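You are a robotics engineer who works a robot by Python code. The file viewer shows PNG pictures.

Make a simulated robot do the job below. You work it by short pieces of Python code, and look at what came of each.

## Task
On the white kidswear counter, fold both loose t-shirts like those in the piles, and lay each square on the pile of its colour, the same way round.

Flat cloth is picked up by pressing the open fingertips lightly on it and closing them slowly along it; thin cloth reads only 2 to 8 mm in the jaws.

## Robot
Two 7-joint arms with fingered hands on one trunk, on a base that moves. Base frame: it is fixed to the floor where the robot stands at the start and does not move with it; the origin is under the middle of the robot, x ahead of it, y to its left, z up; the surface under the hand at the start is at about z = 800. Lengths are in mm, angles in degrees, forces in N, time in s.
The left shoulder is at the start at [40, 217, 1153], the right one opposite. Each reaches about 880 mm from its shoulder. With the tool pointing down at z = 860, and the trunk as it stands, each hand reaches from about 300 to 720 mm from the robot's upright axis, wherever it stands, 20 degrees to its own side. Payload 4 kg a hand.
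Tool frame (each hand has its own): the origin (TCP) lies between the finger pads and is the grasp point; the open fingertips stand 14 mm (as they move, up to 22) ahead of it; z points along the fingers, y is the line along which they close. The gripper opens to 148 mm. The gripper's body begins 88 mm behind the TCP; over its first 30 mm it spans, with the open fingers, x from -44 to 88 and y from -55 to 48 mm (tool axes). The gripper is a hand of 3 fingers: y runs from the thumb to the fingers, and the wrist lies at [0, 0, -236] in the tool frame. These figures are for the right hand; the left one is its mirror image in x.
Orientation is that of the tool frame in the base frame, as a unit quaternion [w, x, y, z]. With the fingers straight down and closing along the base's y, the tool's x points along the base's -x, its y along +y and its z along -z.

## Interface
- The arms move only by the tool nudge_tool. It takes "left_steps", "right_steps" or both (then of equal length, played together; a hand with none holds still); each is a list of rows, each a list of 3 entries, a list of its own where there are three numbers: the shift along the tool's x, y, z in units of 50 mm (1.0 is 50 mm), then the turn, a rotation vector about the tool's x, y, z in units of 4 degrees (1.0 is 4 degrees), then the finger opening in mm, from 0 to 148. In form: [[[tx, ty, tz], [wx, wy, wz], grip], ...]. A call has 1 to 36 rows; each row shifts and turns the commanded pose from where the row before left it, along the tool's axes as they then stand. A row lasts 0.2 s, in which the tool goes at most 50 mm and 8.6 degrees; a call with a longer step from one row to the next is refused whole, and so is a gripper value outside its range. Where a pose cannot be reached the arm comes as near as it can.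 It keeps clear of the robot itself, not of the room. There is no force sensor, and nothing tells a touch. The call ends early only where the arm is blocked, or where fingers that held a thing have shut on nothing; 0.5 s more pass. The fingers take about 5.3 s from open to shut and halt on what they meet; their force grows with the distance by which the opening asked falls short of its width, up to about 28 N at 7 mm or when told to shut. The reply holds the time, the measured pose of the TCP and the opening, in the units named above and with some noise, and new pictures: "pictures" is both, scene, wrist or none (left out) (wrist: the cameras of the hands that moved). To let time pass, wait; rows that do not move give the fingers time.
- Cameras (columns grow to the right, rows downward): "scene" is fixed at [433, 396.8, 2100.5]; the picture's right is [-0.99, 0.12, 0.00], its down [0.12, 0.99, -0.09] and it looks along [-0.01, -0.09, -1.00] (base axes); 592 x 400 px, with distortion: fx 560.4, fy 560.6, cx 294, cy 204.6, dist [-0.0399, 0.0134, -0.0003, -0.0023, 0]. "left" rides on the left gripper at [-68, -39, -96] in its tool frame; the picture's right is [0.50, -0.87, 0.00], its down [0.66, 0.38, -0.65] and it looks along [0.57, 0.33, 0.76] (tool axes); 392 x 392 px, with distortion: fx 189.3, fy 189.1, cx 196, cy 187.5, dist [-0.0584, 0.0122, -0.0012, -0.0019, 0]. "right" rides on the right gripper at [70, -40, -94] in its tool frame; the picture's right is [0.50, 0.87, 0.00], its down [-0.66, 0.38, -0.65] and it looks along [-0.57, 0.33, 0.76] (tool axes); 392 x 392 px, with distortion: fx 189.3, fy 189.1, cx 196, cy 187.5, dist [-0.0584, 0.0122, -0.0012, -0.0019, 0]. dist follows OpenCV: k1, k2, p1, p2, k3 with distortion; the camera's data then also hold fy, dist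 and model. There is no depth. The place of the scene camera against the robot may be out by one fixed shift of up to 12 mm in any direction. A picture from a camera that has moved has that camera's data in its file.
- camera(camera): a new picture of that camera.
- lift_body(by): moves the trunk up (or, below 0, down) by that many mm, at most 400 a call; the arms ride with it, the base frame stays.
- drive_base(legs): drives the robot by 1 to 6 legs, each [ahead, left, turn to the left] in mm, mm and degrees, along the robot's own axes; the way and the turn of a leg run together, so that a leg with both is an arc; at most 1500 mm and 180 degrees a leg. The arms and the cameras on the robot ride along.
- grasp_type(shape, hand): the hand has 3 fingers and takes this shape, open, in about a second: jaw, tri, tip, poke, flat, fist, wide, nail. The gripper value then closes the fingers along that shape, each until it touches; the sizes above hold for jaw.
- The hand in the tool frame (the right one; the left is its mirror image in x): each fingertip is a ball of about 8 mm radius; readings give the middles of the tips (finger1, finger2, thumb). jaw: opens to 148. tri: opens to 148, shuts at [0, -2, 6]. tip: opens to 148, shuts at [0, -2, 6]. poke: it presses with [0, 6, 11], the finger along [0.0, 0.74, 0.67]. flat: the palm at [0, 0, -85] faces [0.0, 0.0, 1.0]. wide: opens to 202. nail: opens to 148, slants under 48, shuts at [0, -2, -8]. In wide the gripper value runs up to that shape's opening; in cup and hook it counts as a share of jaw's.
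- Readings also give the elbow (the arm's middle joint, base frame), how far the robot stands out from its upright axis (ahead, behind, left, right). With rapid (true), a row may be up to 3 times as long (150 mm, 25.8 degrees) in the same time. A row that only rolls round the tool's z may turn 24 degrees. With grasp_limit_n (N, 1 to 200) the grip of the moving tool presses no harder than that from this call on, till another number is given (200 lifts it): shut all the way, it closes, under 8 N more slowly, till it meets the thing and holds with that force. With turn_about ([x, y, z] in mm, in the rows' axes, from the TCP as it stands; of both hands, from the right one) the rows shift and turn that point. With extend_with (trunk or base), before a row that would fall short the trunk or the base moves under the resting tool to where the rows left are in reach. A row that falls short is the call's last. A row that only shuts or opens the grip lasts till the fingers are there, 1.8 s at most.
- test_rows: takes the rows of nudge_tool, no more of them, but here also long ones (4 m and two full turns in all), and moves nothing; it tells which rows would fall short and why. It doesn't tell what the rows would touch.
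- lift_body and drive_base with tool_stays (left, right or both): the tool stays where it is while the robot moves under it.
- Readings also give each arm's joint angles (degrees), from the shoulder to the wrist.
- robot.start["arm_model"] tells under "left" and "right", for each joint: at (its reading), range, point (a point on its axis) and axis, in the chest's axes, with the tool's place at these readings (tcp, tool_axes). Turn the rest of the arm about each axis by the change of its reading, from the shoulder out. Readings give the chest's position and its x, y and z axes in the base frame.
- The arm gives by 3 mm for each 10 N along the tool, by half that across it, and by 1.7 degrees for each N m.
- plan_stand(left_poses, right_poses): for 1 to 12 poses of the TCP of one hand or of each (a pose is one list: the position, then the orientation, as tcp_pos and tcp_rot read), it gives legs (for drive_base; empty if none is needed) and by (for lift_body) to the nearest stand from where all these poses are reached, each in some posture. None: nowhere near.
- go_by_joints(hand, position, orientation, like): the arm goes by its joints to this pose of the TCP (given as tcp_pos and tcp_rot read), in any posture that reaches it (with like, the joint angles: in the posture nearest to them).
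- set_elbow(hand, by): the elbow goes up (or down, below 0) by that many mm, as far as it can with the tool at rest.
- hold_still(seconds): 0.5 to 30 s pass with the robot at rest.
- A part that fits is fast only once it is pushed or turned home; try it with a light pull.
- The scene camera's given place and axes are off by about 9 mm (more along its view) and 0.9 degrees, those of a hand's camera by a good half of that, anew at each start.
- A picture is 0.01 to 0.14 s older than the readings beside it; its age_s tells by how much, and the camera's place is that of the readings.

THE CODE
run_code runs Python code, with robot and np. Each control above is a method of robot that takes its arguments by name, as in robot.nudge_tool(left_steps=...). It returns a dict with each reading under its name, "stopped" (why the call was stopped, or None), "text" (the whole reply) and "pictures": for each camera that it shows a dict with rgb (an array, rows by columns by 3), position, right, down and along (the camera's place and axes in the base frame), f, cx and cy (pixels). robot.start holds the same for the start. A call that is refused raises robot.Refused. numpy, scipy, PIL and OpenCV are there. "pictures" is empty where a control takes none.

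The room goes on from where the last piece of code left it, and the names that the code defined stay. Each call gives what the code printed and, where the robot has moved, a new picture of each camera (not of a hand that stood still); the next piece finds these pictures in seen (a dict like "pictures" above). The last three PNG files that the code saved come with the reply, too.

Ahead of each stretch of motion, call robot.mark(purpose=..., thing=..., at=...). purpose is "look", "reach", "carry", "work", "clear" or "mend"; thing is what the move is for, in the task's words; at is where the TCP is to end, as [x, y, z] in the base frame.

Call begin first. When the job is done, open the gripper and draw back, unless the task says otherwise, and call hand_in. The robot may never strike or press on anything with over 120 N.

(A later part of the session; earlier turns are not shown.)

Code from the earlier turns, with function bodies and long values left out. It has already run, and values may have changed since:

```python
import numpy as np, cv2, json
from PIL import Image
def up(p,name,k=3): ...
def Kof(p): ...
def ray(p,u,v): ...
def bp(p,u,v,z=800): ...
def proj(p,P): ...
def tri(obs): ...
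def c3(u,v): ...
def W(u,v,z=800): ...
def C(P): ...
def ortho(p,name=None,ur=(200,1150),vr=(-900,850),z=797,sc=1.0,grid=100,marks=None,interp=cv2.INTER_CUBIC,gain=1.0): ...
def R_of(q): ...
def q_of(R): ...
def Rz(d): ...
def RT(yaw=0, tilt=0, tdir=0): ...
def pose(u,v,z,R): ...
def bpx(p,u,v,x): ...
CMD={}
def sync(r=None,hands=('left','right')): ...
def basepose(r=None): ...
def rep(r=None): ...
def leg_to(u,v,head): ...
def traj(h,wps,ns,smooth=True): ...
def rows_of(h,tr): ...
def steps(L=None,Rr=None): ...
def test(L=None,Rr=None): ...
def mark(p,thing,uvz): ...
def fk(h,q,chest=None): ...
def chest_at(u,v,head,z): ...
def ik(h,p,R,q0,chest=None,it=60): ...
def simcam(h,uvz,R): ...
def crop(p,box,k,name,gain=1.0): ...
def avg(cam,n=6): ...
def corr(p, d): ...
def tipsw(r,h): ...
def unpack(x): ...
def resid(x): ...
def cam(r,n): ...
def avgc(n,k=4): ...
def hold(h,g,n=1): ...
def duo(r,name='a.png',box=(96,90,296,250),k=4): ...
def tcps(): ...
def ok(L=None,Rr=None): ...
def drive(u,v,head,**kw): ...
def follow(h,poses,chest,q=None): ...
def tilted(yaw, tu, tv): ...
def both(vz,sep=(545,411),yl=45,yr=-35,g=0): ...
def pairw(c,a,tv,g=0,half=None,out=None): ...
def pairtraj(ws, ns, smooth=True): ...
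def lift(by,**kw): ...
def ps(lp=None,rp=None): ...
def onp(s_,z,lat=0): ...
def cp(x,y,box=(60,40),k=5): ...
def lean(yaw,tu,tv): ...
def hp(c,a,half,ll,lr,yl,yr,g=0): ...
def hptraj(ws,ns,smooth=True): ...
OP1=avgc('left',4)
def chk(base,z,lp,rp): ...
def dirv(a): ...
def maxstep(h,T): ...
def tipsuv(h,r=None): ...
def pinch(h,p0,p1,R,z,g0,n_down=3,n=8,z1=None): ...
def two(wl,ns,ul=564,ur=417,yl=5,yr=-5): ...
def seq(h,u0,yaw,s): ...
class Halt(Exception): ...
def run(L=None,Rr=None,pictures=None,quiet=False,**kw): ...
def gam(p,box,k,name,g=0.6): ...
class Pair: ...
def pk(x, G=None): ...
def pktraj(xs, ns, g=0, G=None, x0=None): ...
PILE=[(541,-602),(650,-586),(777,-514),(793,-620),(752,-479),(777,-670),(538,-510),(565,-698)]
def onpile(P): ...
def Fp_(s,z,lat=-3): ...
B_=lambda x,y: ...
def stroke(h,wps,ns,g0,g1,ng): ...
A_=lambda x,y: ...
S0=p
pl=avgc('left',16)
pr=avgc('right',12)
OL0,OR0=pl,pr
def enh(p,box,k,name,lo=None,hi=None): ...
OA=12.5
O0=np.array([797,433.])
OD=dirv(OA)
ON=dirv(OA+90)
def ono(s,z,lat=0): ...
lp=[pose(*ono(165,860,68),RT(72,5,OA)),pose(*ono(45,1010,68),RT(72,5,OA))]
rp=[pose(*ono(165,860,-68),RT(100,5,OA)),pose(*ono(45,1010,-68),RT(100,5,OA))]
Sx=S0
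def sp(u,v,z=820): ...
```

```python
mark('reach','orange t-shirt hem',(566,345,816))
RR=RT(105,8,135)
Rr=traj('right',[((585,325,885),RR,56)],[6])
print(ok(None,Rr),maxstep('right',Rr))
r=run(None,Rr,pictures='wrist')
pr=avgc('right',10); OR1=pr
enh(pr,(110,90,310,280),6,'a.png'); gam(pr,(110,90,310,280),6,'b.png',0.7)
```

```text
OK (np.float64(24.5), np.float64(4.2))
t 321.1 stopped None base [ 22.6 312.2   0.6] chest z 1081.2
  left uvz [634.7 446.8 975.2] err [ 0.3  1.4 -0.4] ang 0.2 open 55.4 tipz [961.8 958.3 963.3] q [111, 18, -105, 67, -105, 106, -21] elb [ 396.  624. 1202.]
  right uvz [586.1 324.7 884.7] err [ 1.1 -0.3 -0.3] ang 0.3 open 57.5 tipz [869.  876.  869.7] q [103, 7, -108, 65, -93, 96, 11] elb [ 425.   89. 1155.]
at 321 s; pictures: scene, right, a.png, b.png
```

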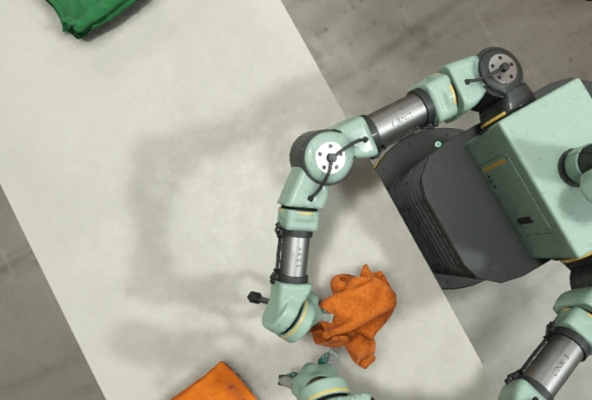

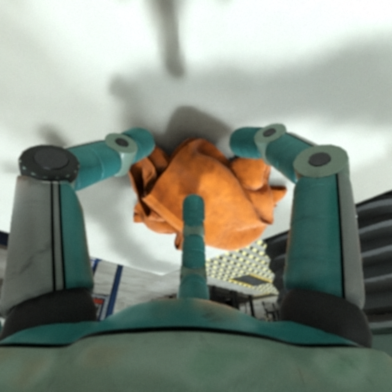

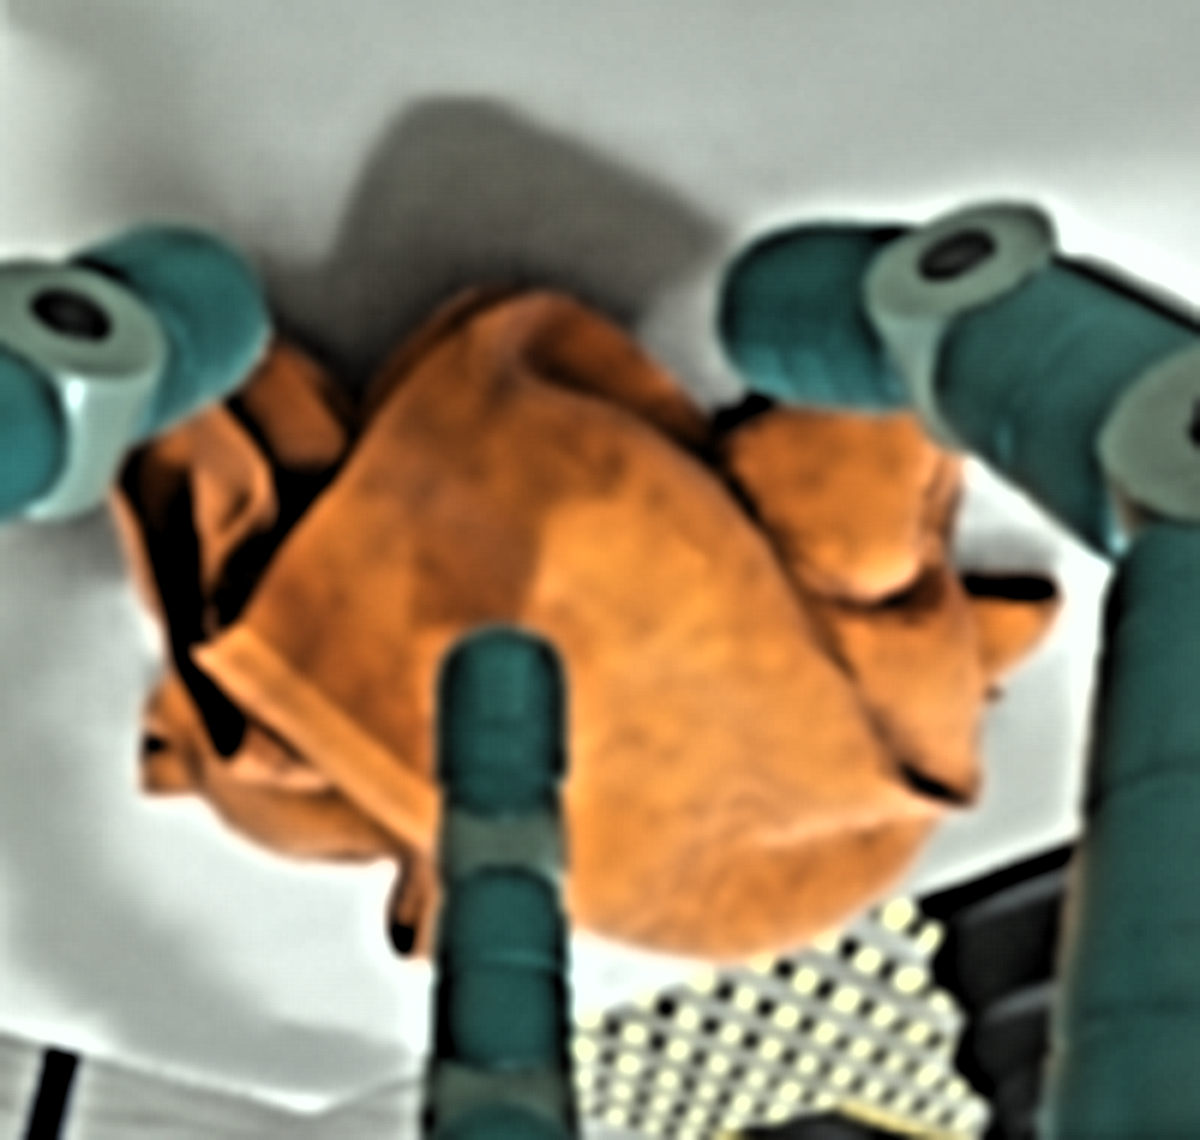

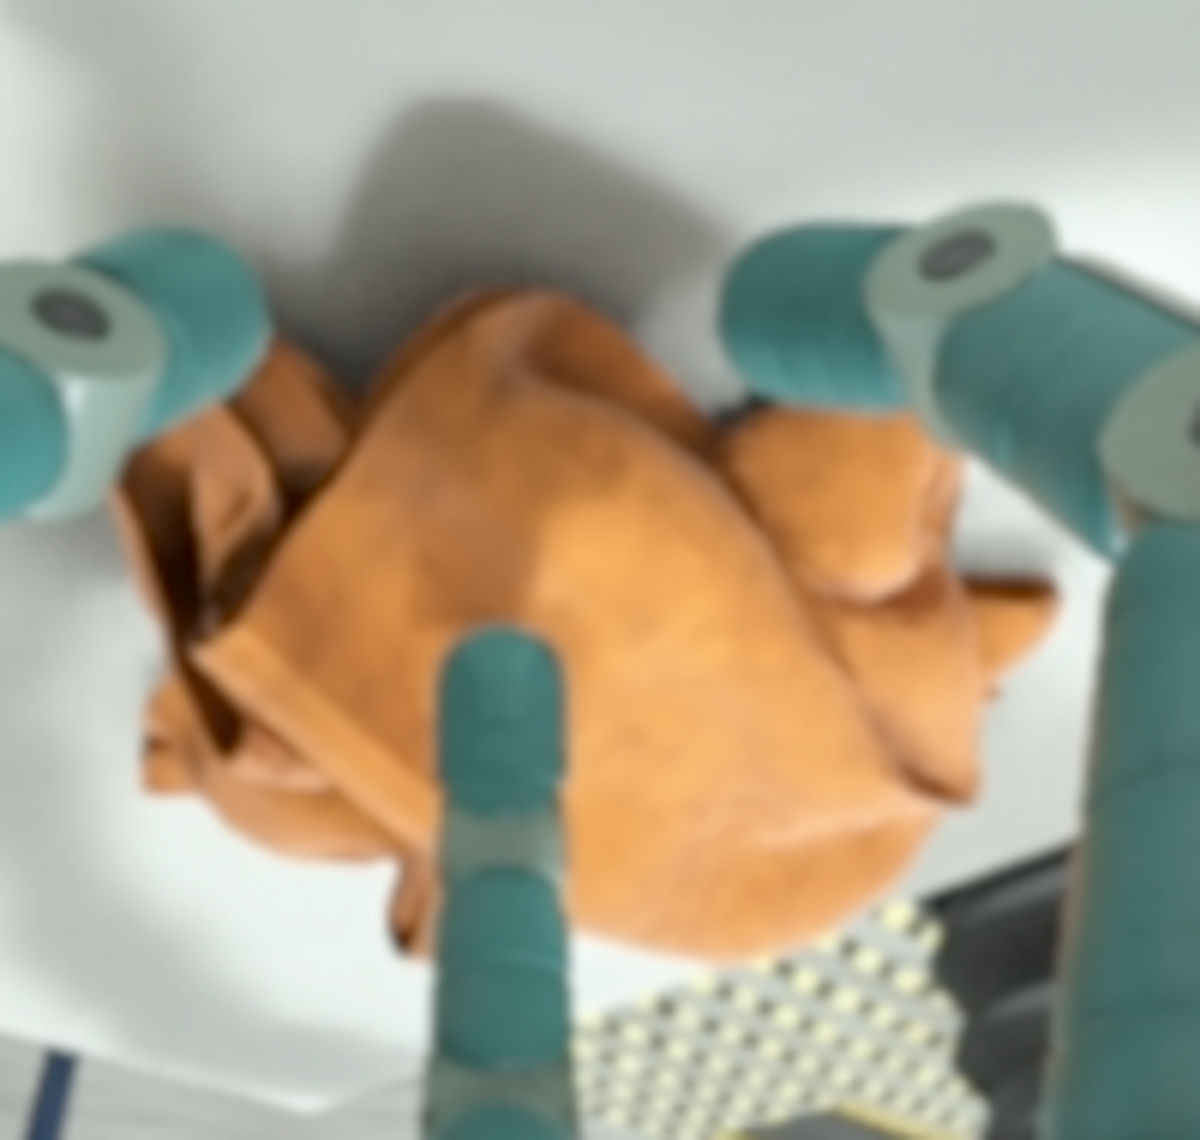

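```python
RR=RT(105,12,135)
Rr=traj('right',[((570,342,845),RR,42)],[3]); old=CMD['right']; CMD['right']=list(Rr[-1])
Rr+=pinch('right',(569,343),(563,349),RR,819,42,n_down=3,n=7,z1=818); CMD['right']=old
Rr+=[Rr[-1]]*2
try:
    r=run(None,Rr,pictures='wrist')
    duo(r,'a.png',box=(96,90,296,250),k=5)
except Halt as e: print(e)
```

```text
t 324.6 stopped None base [ 22.6 312.2   0.6] chest z 1081.2
  left uvz [634.6 446.9 975.2] err [ 0.2  1.4 -0.4] ang 0.2 open 55.4 tipz [961.8 958.3 963.3] q [111, 18, -105, 67, -105, 106, -21] elb [ 396.  624. 1202.]
  right uvz [563.7 349.1 818.4] err [0.7 0.1 0.4] ang 0.1 open 0.0 tipz [801.9 804.9 804.3] q [95, 6, -106, 68, -93, 89, 16] elb [ 432.   93. 1108.]
at 325 s; pictures: scene, right, a.png
```

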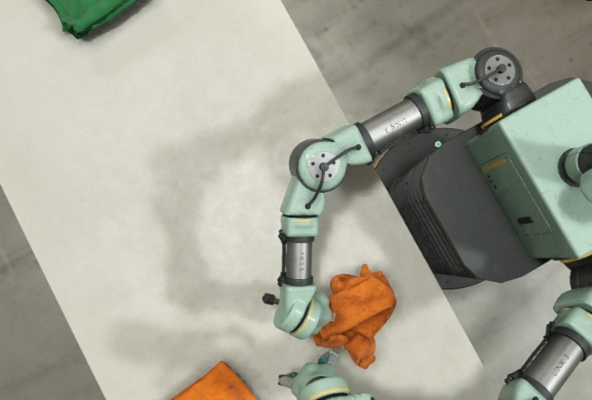

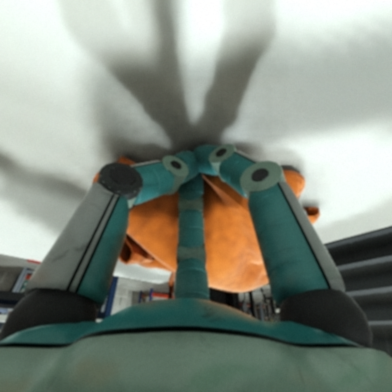

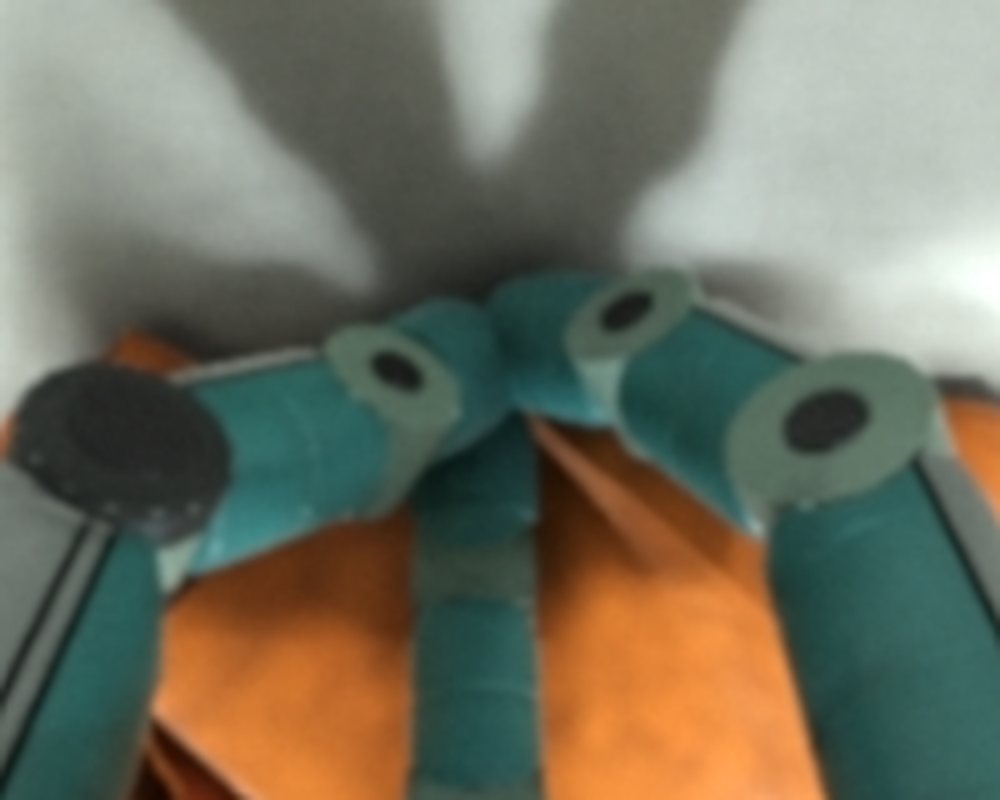

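```python
mark('work','orange t-shirt',(560,200,1000))
Rr=traj('right',[((558,338,878),RR,0)],[4])
r=run(None,Rr,pictures='wrist')
duo(r,'a.png',box=(96,90,296,250),k=5); up(avgc('left'),'b.png',3)
```

```text
t 326.4 stopped None base [ 22.6 312.2   0.6] chest z 1081.2
  left uvz [634.7 446.7 975.3] err [ 0.3  1.3 -0.3] ang 0.2 open 55.4 tipz [961.9 958.4 963.4] q [111, 18, -105, 67, -105, 106, -21] elb [ 396.  624. 1202.]
  right uvz [558.7 337.8 877.5] err [ 0.7 -0.2 -0.5] ang 0.1 open 0.0 tipz [861.  863.5 863.4] q [101, 9, -105, 71, -91, 93, 16] elb [ 425.   77. 1147.]
at 327 s; pictures: scene, right, a.png, b.png
```

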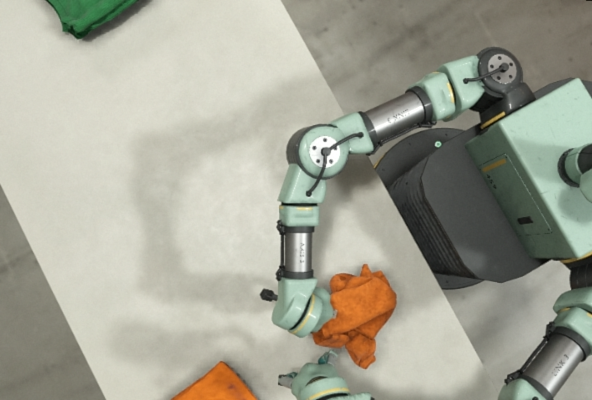

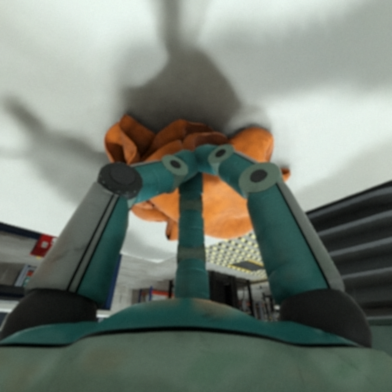

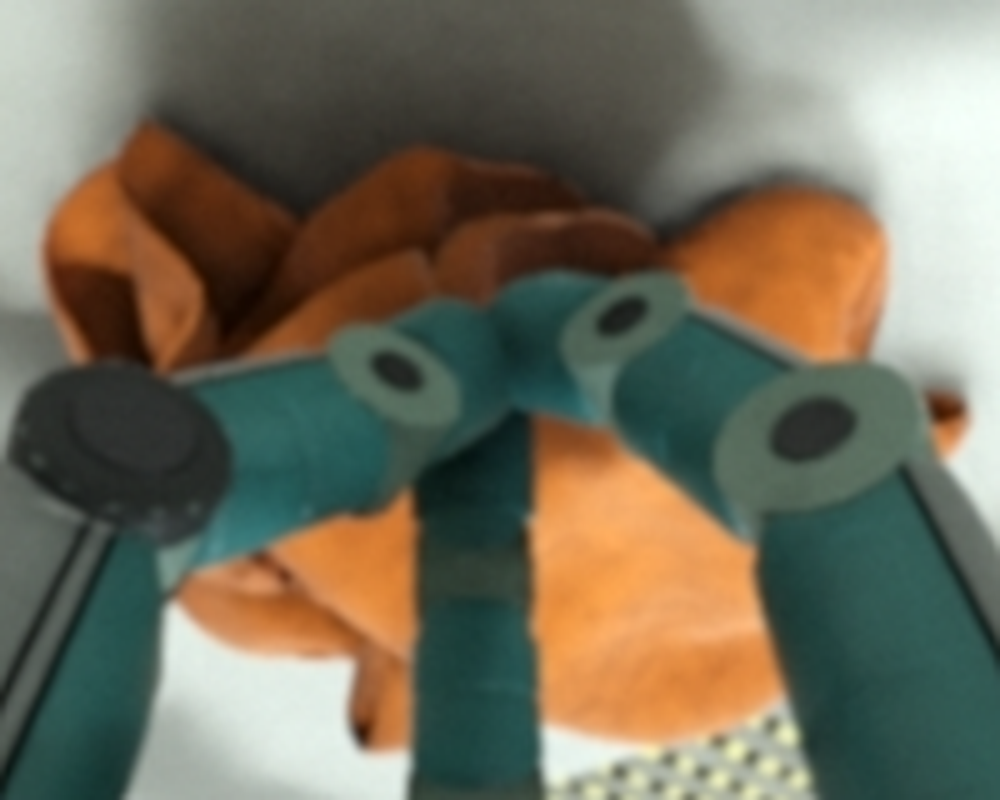

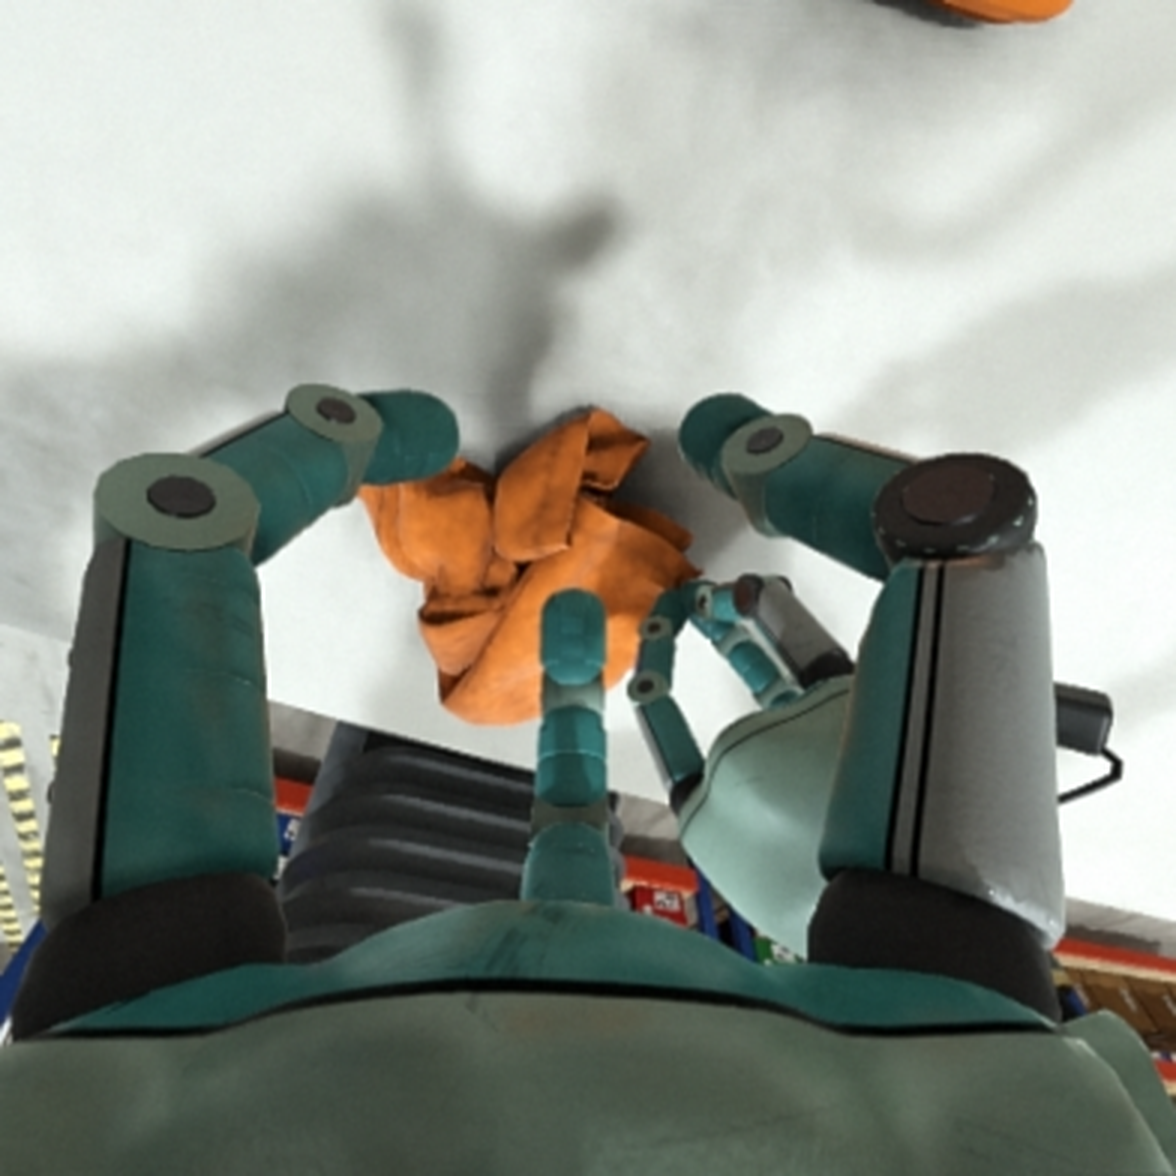

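```python
pl=avgc('left',10); gam(pl,(160,130,270,240),10,'a.png',0.7)
pr=avgc('right',10); gam(pr,(100,105,300,250),6,'b.png',0.55)
ortho(avgc('scene',8),'c.png',ur=(360,630),vr=(270,540),z=835,sc=4,grid=50,gain=1.15,marks=tcps())
```

```text
at 327 s; pictures: a.png, b.png, c.png
```

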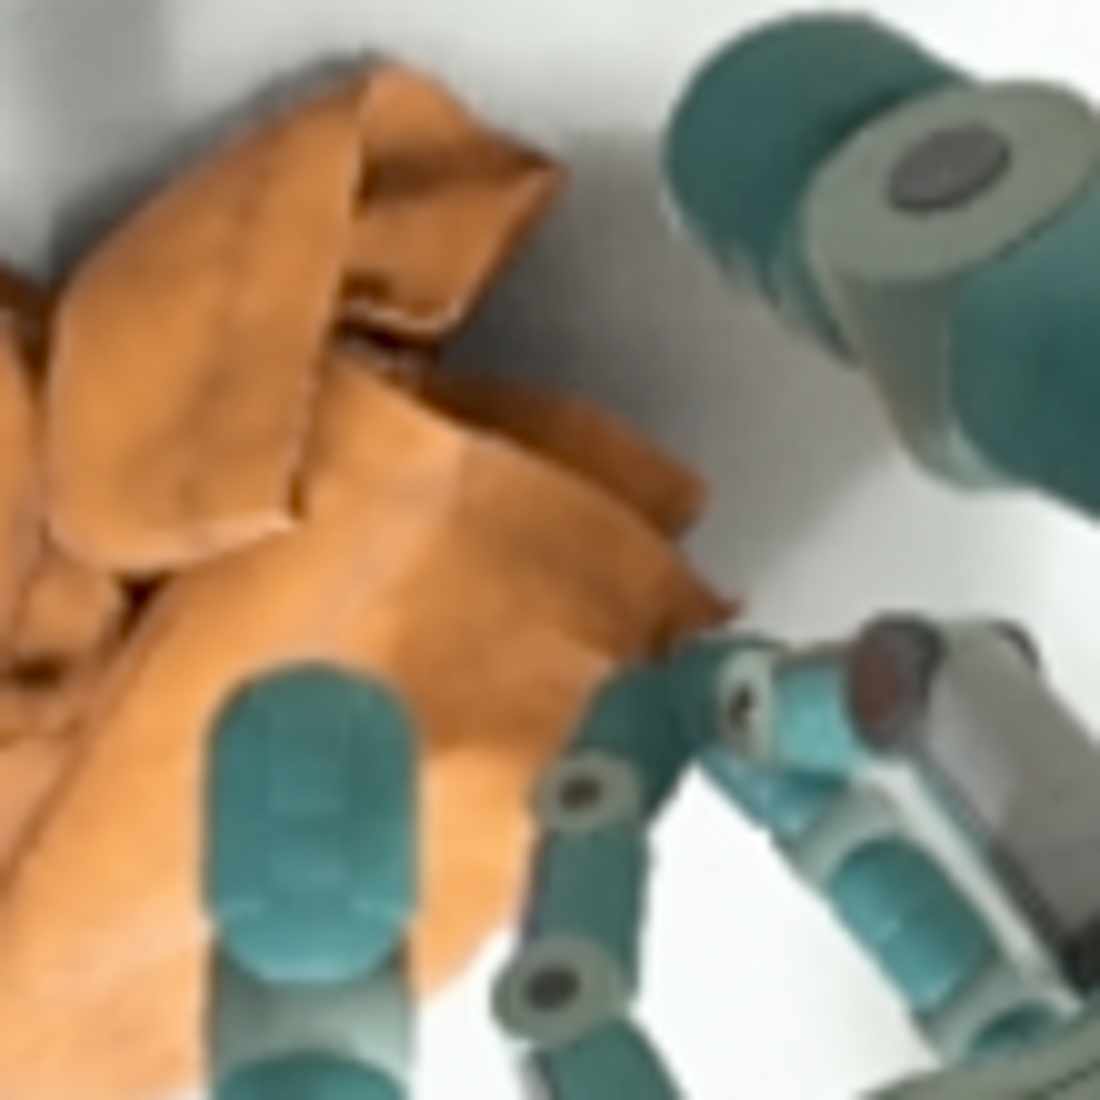

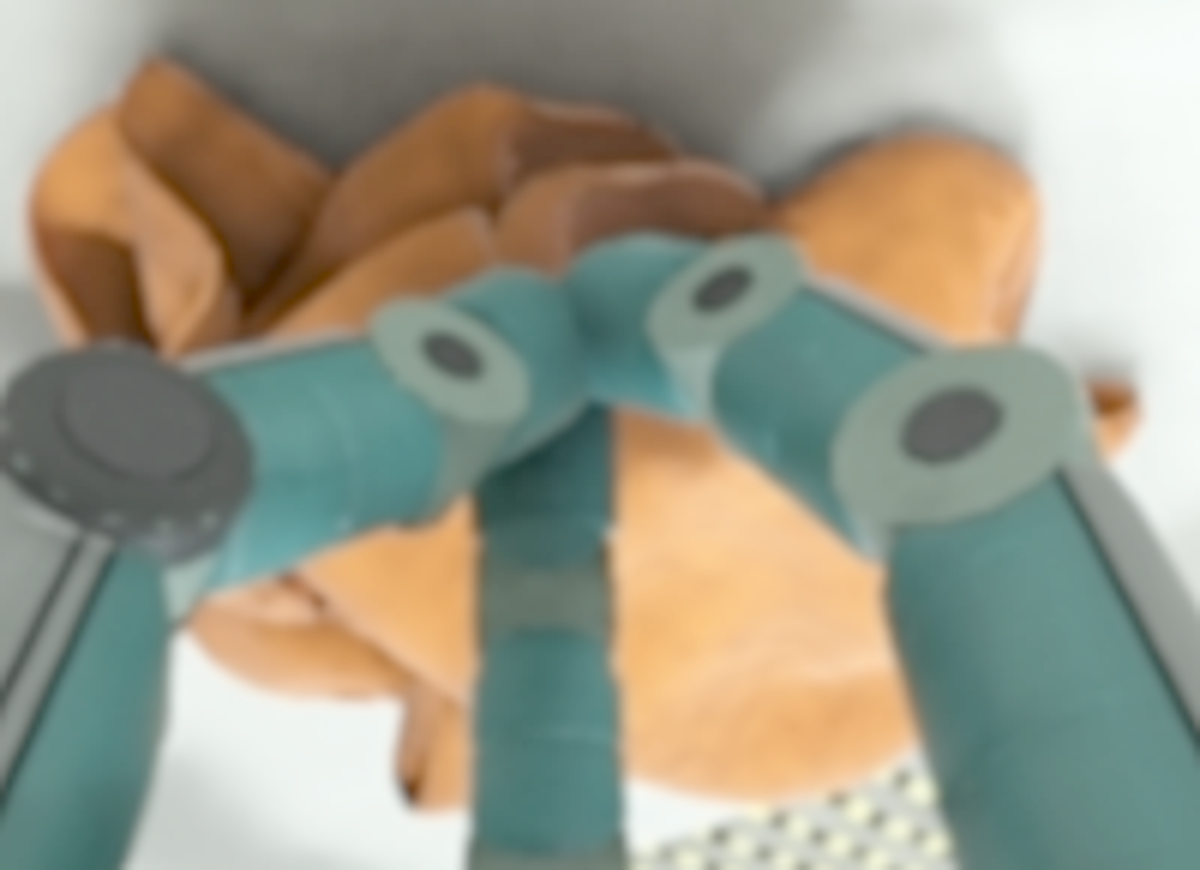

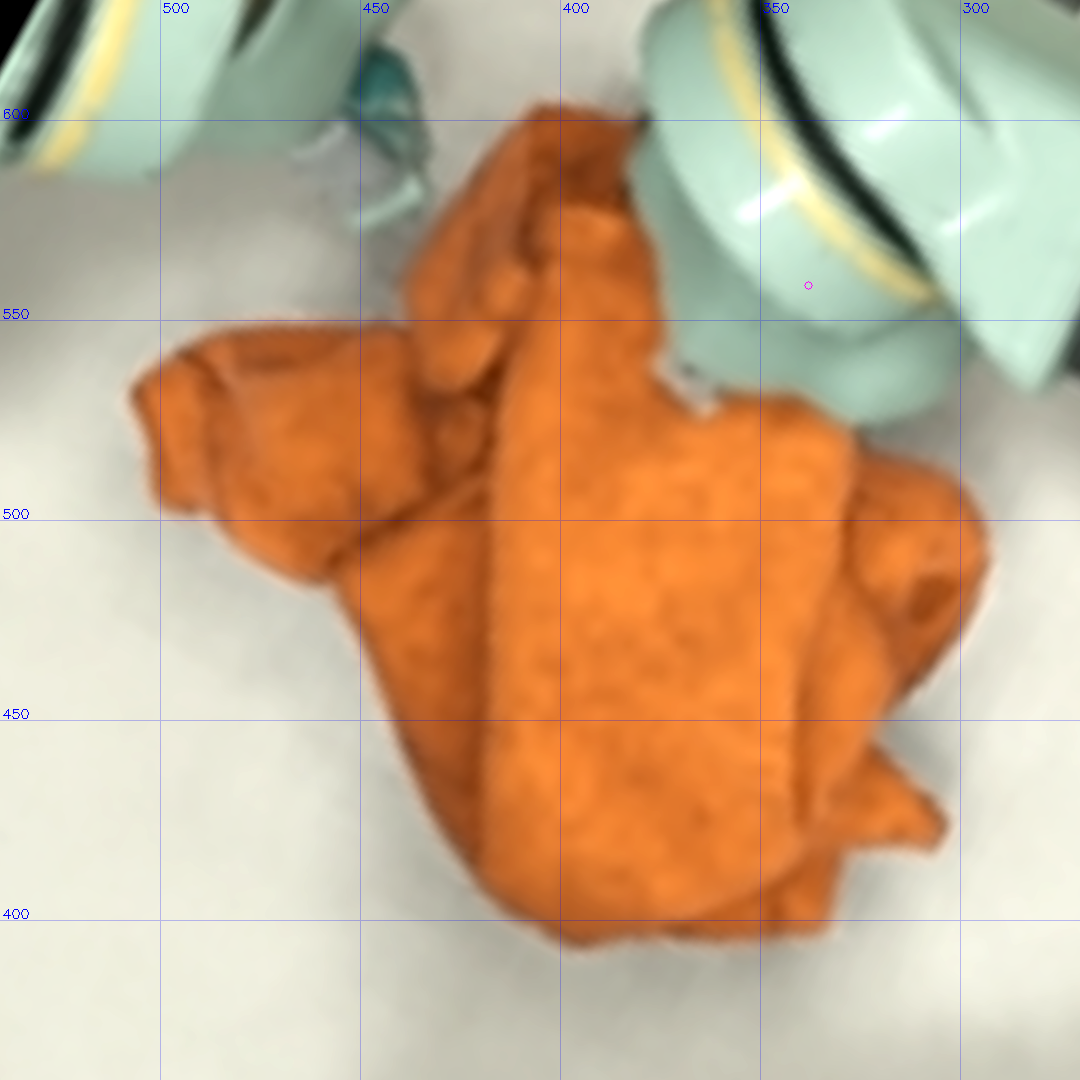

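```python
for a in ((234,190.5),(230.5,179),(227,184)):
    for b in ((208,133),(226,137),(180,140),(195,134),(181,119.5),(202,123)):
        X,res=tri([(pl,*a),(pr,*b)]); print(a,b,C(X).round(),np.round(res[0],1))
print(tcps())
```

```text
(234, 190.5) (208, 133) [557. 328. 836.] 2.6
(234, 190.5) (226, 137) [548. 322. 831.] 8.2
(234, 190.5) (180, 140) [571. 339. 852.] 1.5
(234, 190.5) (195, 134) [564. 332. 842.] 0.0
(234, 190.5) (181, 119.5) [571. 333. 842.] 6.8
(234, 190.5) (202, 123) [560. 327. 833.] 1.6
(230.5, 179) (208, 133) [557. 334. 820.] 10.6
(230.5, 179) (226, 137) [549. 328. 817.] 17.0
(230.5, 179) (180, 140) [571. 346. 837.] 5.4
(230.5, 179) (195, 134) [564. 339. 827.] 7.4
(230.5, 179) (181, 119.5) [571. 340. 824.] 0.2
(230.5, 179) (202, 123) [560. 334. 815.] 6.0
(227, 184) (208, 133) [551. 335. 819.] 5.6
(227, 184) (226, 137) [541. 329. 814.] 12.0
(227, 184) (180, 140) [566. 347. 838.] 0.7
(227, 184) (195, 134) [558. 340. 826.] 2.5
(227, 184) (181, 119.5) [567. 341. 826.] 5.2
(227, 184) (202, 123) [554. 335. 815.] 0.9
[array([634.65650147, 446.72786475, 975.3       ]), array([558.68817832, 337.83973924, 877.5       ])]
at 327 s; pictures: none, as the robot has not moved
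```

```python
Rr=traj('right',[((553,318,910),RR,0)],[3])
r=run(None,Rr,pictures='wrist')
pl=avgc('left',6); gam(pl,(160,130,290,250),9,'a.png',0.7)
pr=avgc('right',6); gam(pr,(100,95,300,250),6,'b.png',0.55)
```

```text
t 327.7 stopped None base [ 22.6 312.2   0.6] chest z 1081.2
  left uvz [634.6 446.6 975.3] err [ 0.3  1.2 -0.3] ang 0.2 open 55.4 tipz [961.9 958.4 963.4] q [111, 18, -105, 67, -105, 106, -21] elb [ 396.  624. 1202.]
  right uvz [553.9 317.9 910. ] err [ 0.9 -0.1  0. ] ang 0.1 open 0.0 tipz [893.5 896.  895.9] q [105, 12, -105, 74, -90, 96, 14] elb [ 420.   57. 1168.]
at 328 s; pictures: scene, right, a.png, b.png
```

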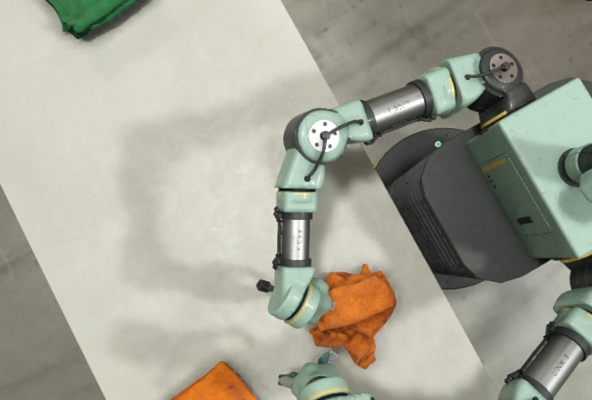

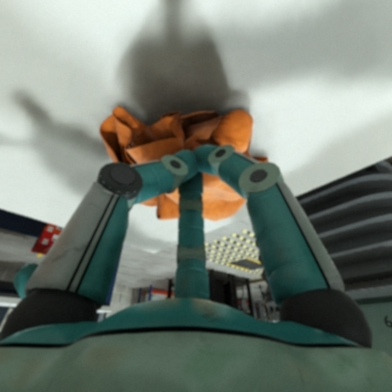

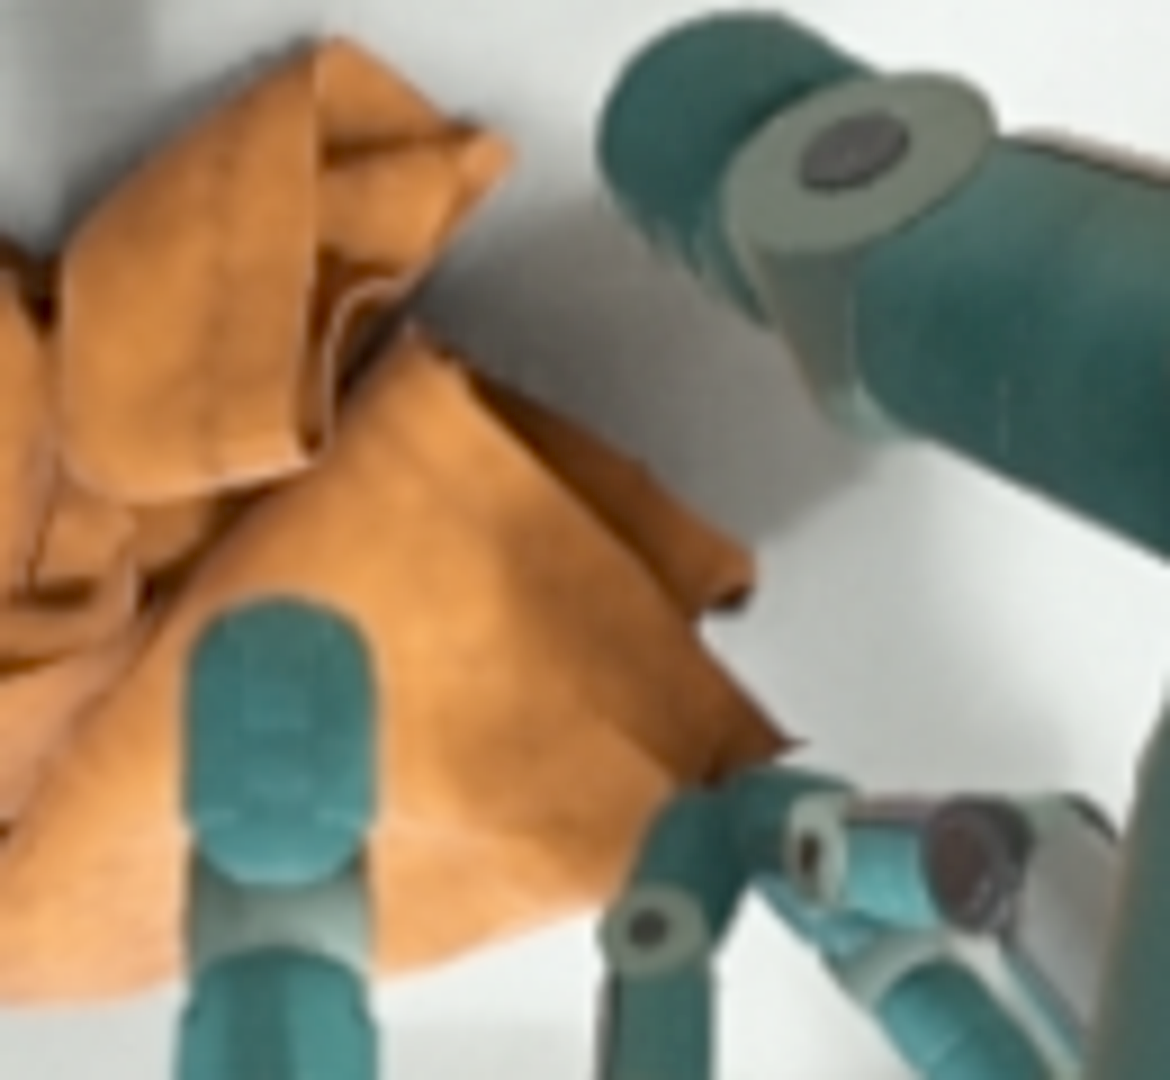

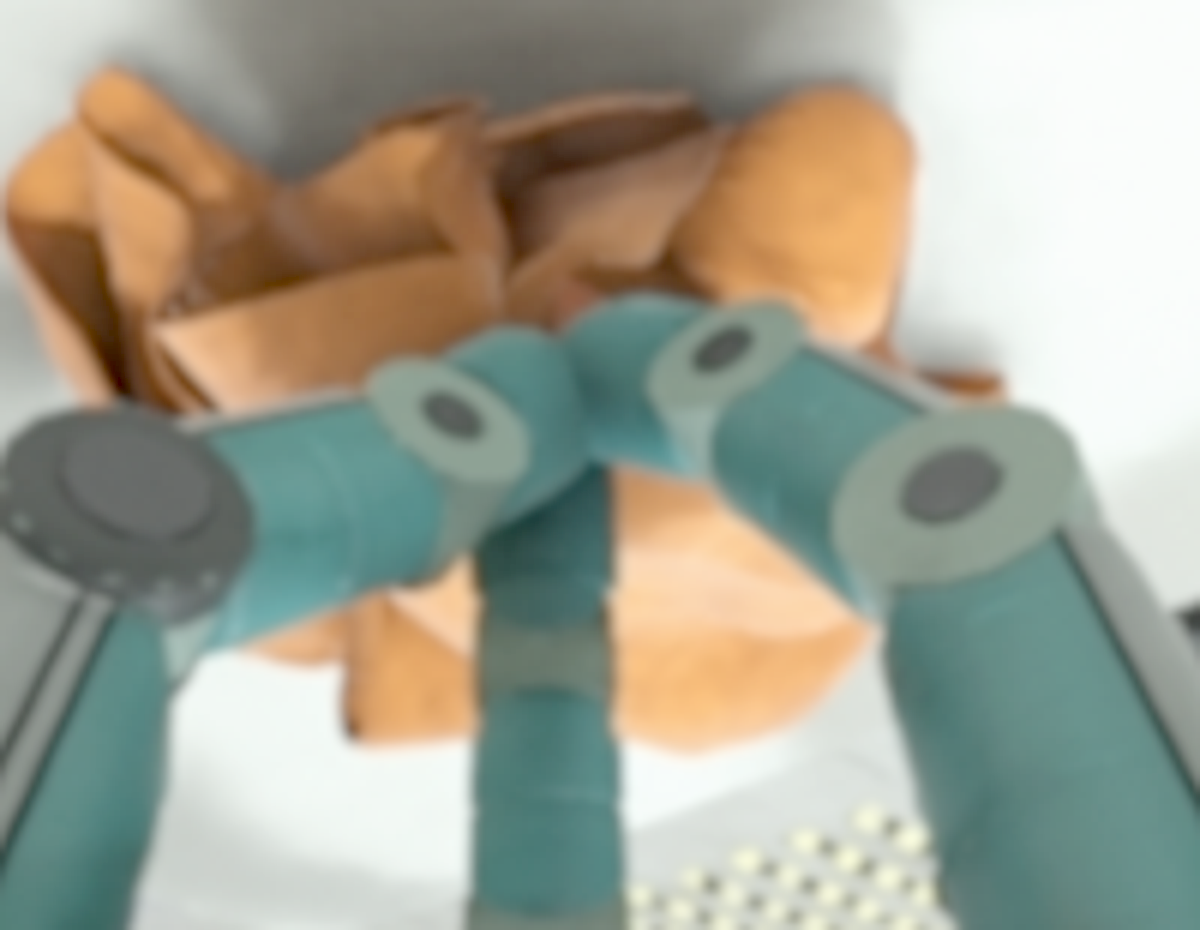

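```python
Rr=traj('right',[((545,270,1000),RT(100,8,135),0),((540,190,1080),RT(95,6,120),0)],[5,5])
print(ok(None,Rr))
r=run(None,Rr,pictures='wrist')
pl=avgc('left',6); up(pl,'a.png',3)
pr=avgc('right',6); gam(pr,(70,40,330,260),5,'b.png',0.6)
ortho(avgc('scene',8),'c.png',ur=(330,680),vr=(100,560),z=820,sc=2.6,grid=50,gain=1.15,marks=tcps())
```

```text
OK
t 330.7 stopped None base [ 22.6 312.2   0.6] chest z 1081.2
  left uvz [634.6 446.  975.3] err [ 0.2  0.6 -0.3] ang 0.2 open 55.4 tipz [962.  958.3 963.4] q [111, 18, -105, 67, -105, 106, -21] elb [ 396.  624. 1202.]
  right uvz [ 540.7  189.6 1080.1] err [ 0.7 -0.4  0.1] ang 0.2 open 0.0 tipz [1063.8 1065.1 1066. ] q [126, 25, -108, 78, -90, 114, 8] elb [ 350.  -25. 1277.]
at 332 s; pictures: scene, right, a.png, b.png, c.png
```

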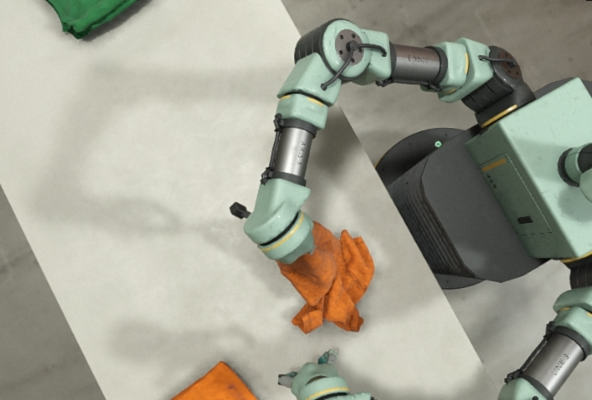

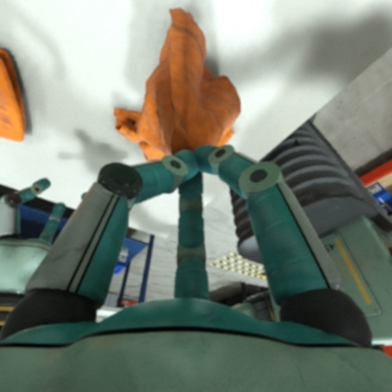

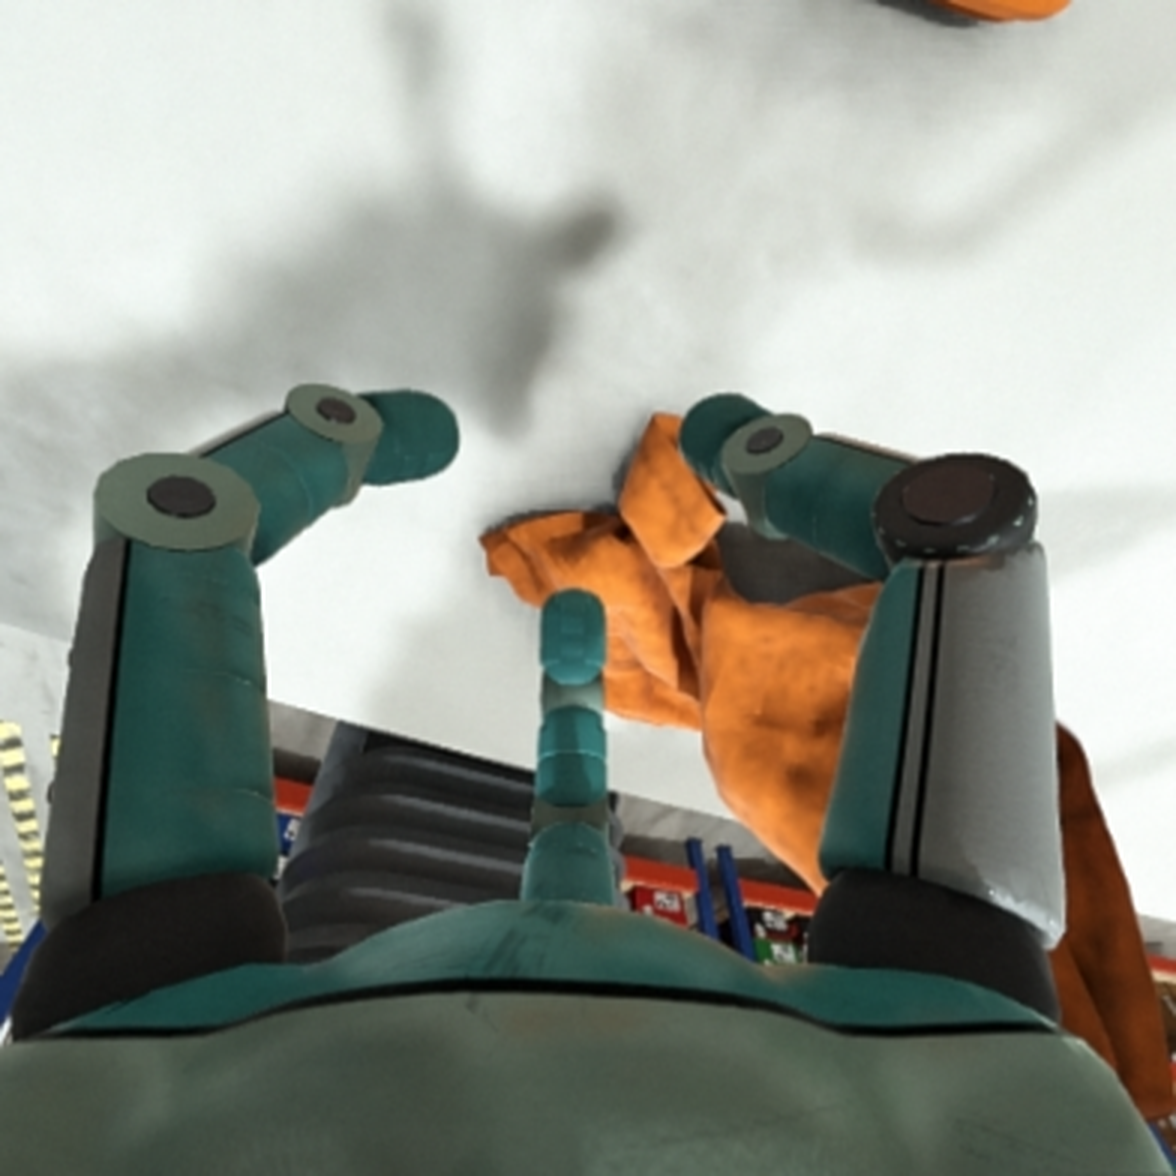

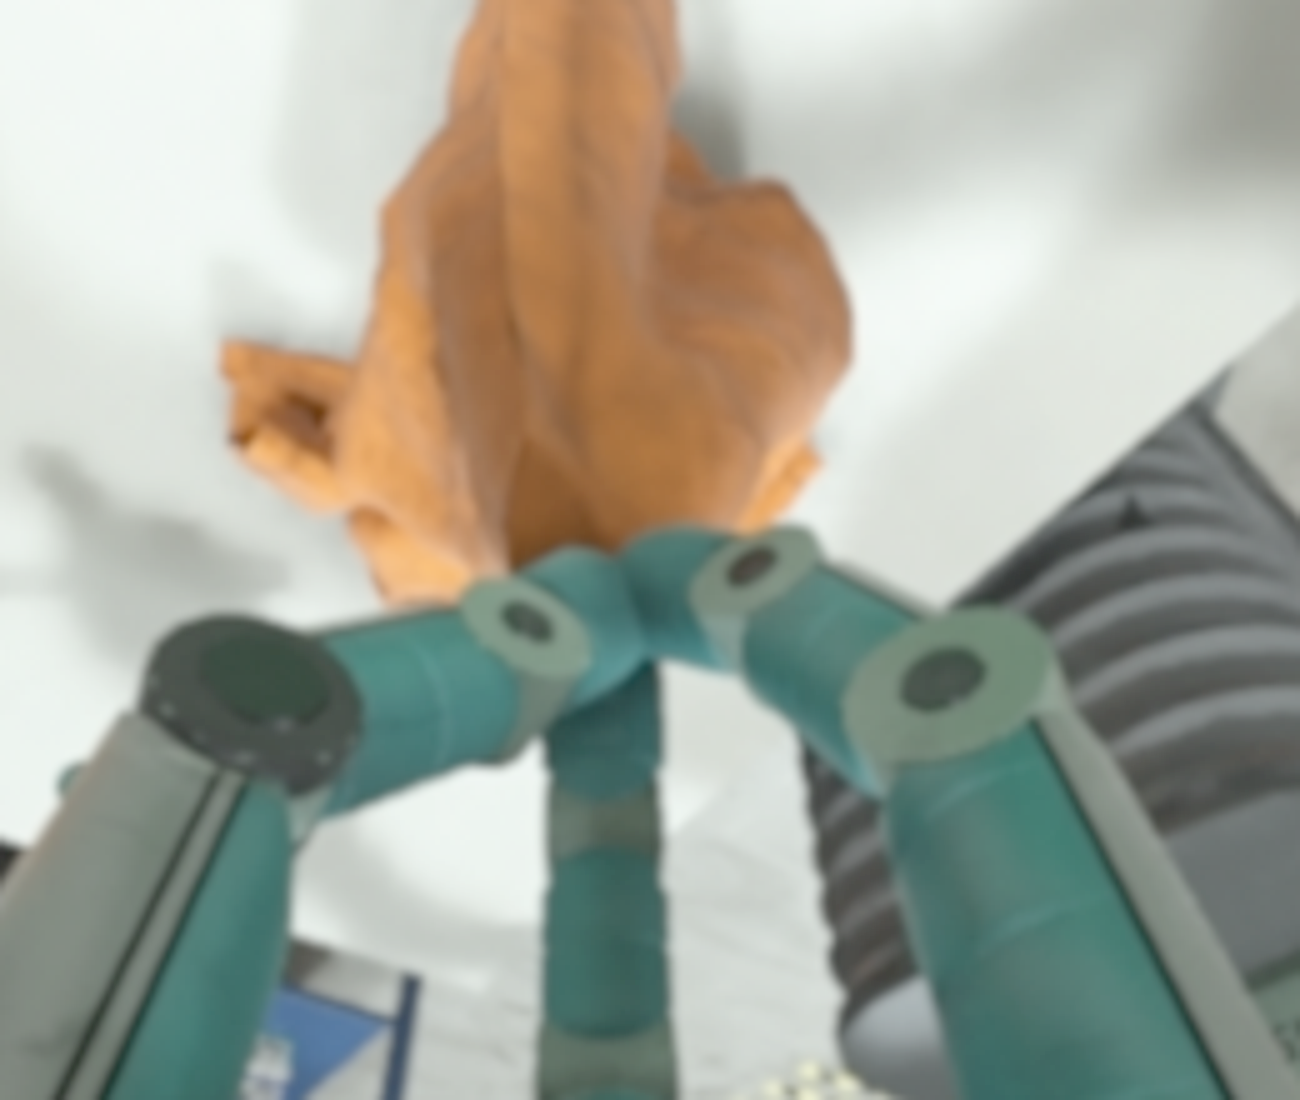

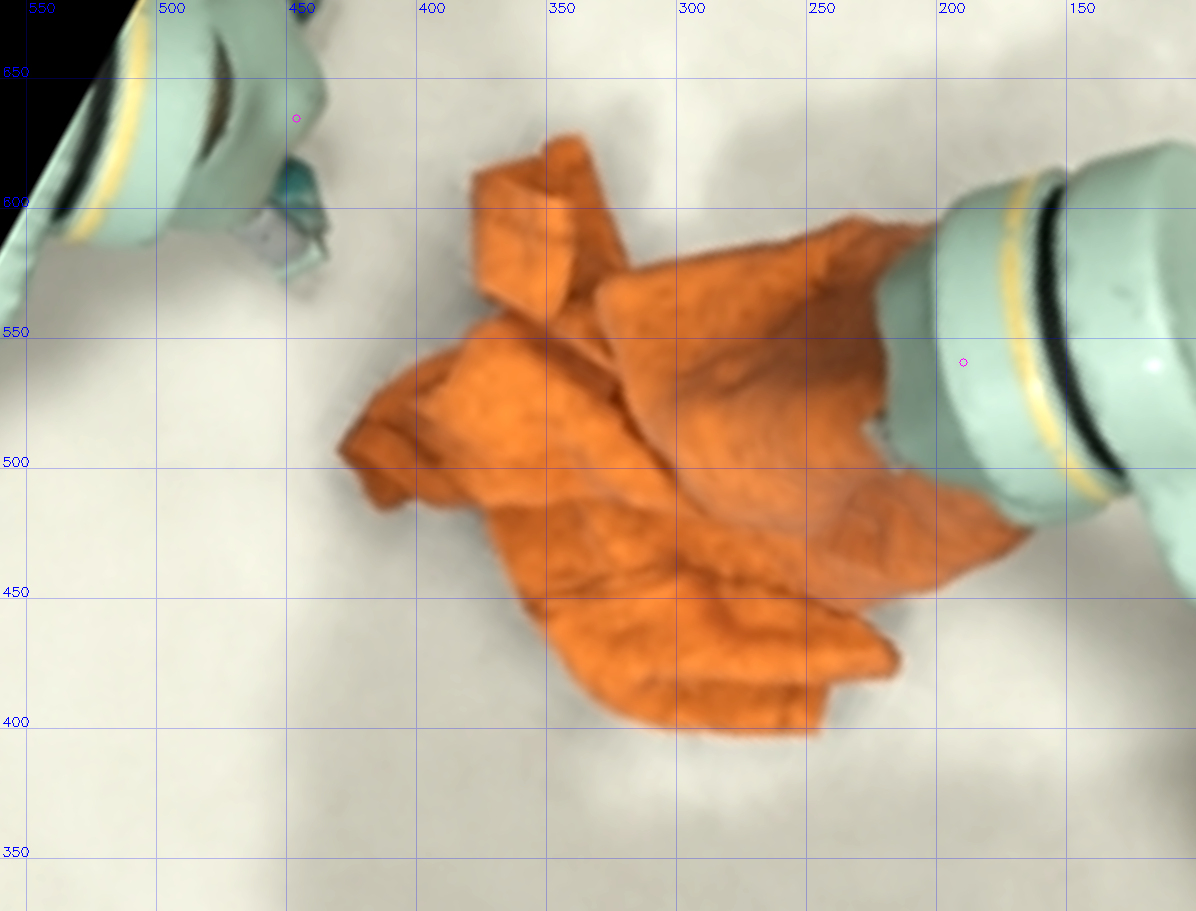

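```python
pr=avgc('right',16); enh(pr,(110,0,250,170),8,'a.png'); gam(pr,(110,0,250,170),8,'b.png',1.0)
pl=avgc('left',8); gam(pl,(300,200,392,392),6,'c.png',0.6)
for z in (820,850,880,910): print(z,C(bp(pr,177,10,z)).round(),np.linalg.norm(C(bp(pr,177,10,z))-tcps()[1]).round(), proj(pl,bp(pr,177,10,z)).round())
```

```text
820 [601. 149. 820.] 270.0 [321. 202.]
850 [600. 146. 850.] 242.0 [330. 213.]
880 [599. 144. 880.] 213.0 [341. 227.]
910 [598. 141. 910.] 186.0 [353. 242.]
at 332 s; pictures: a.png, b.png, c.png
```

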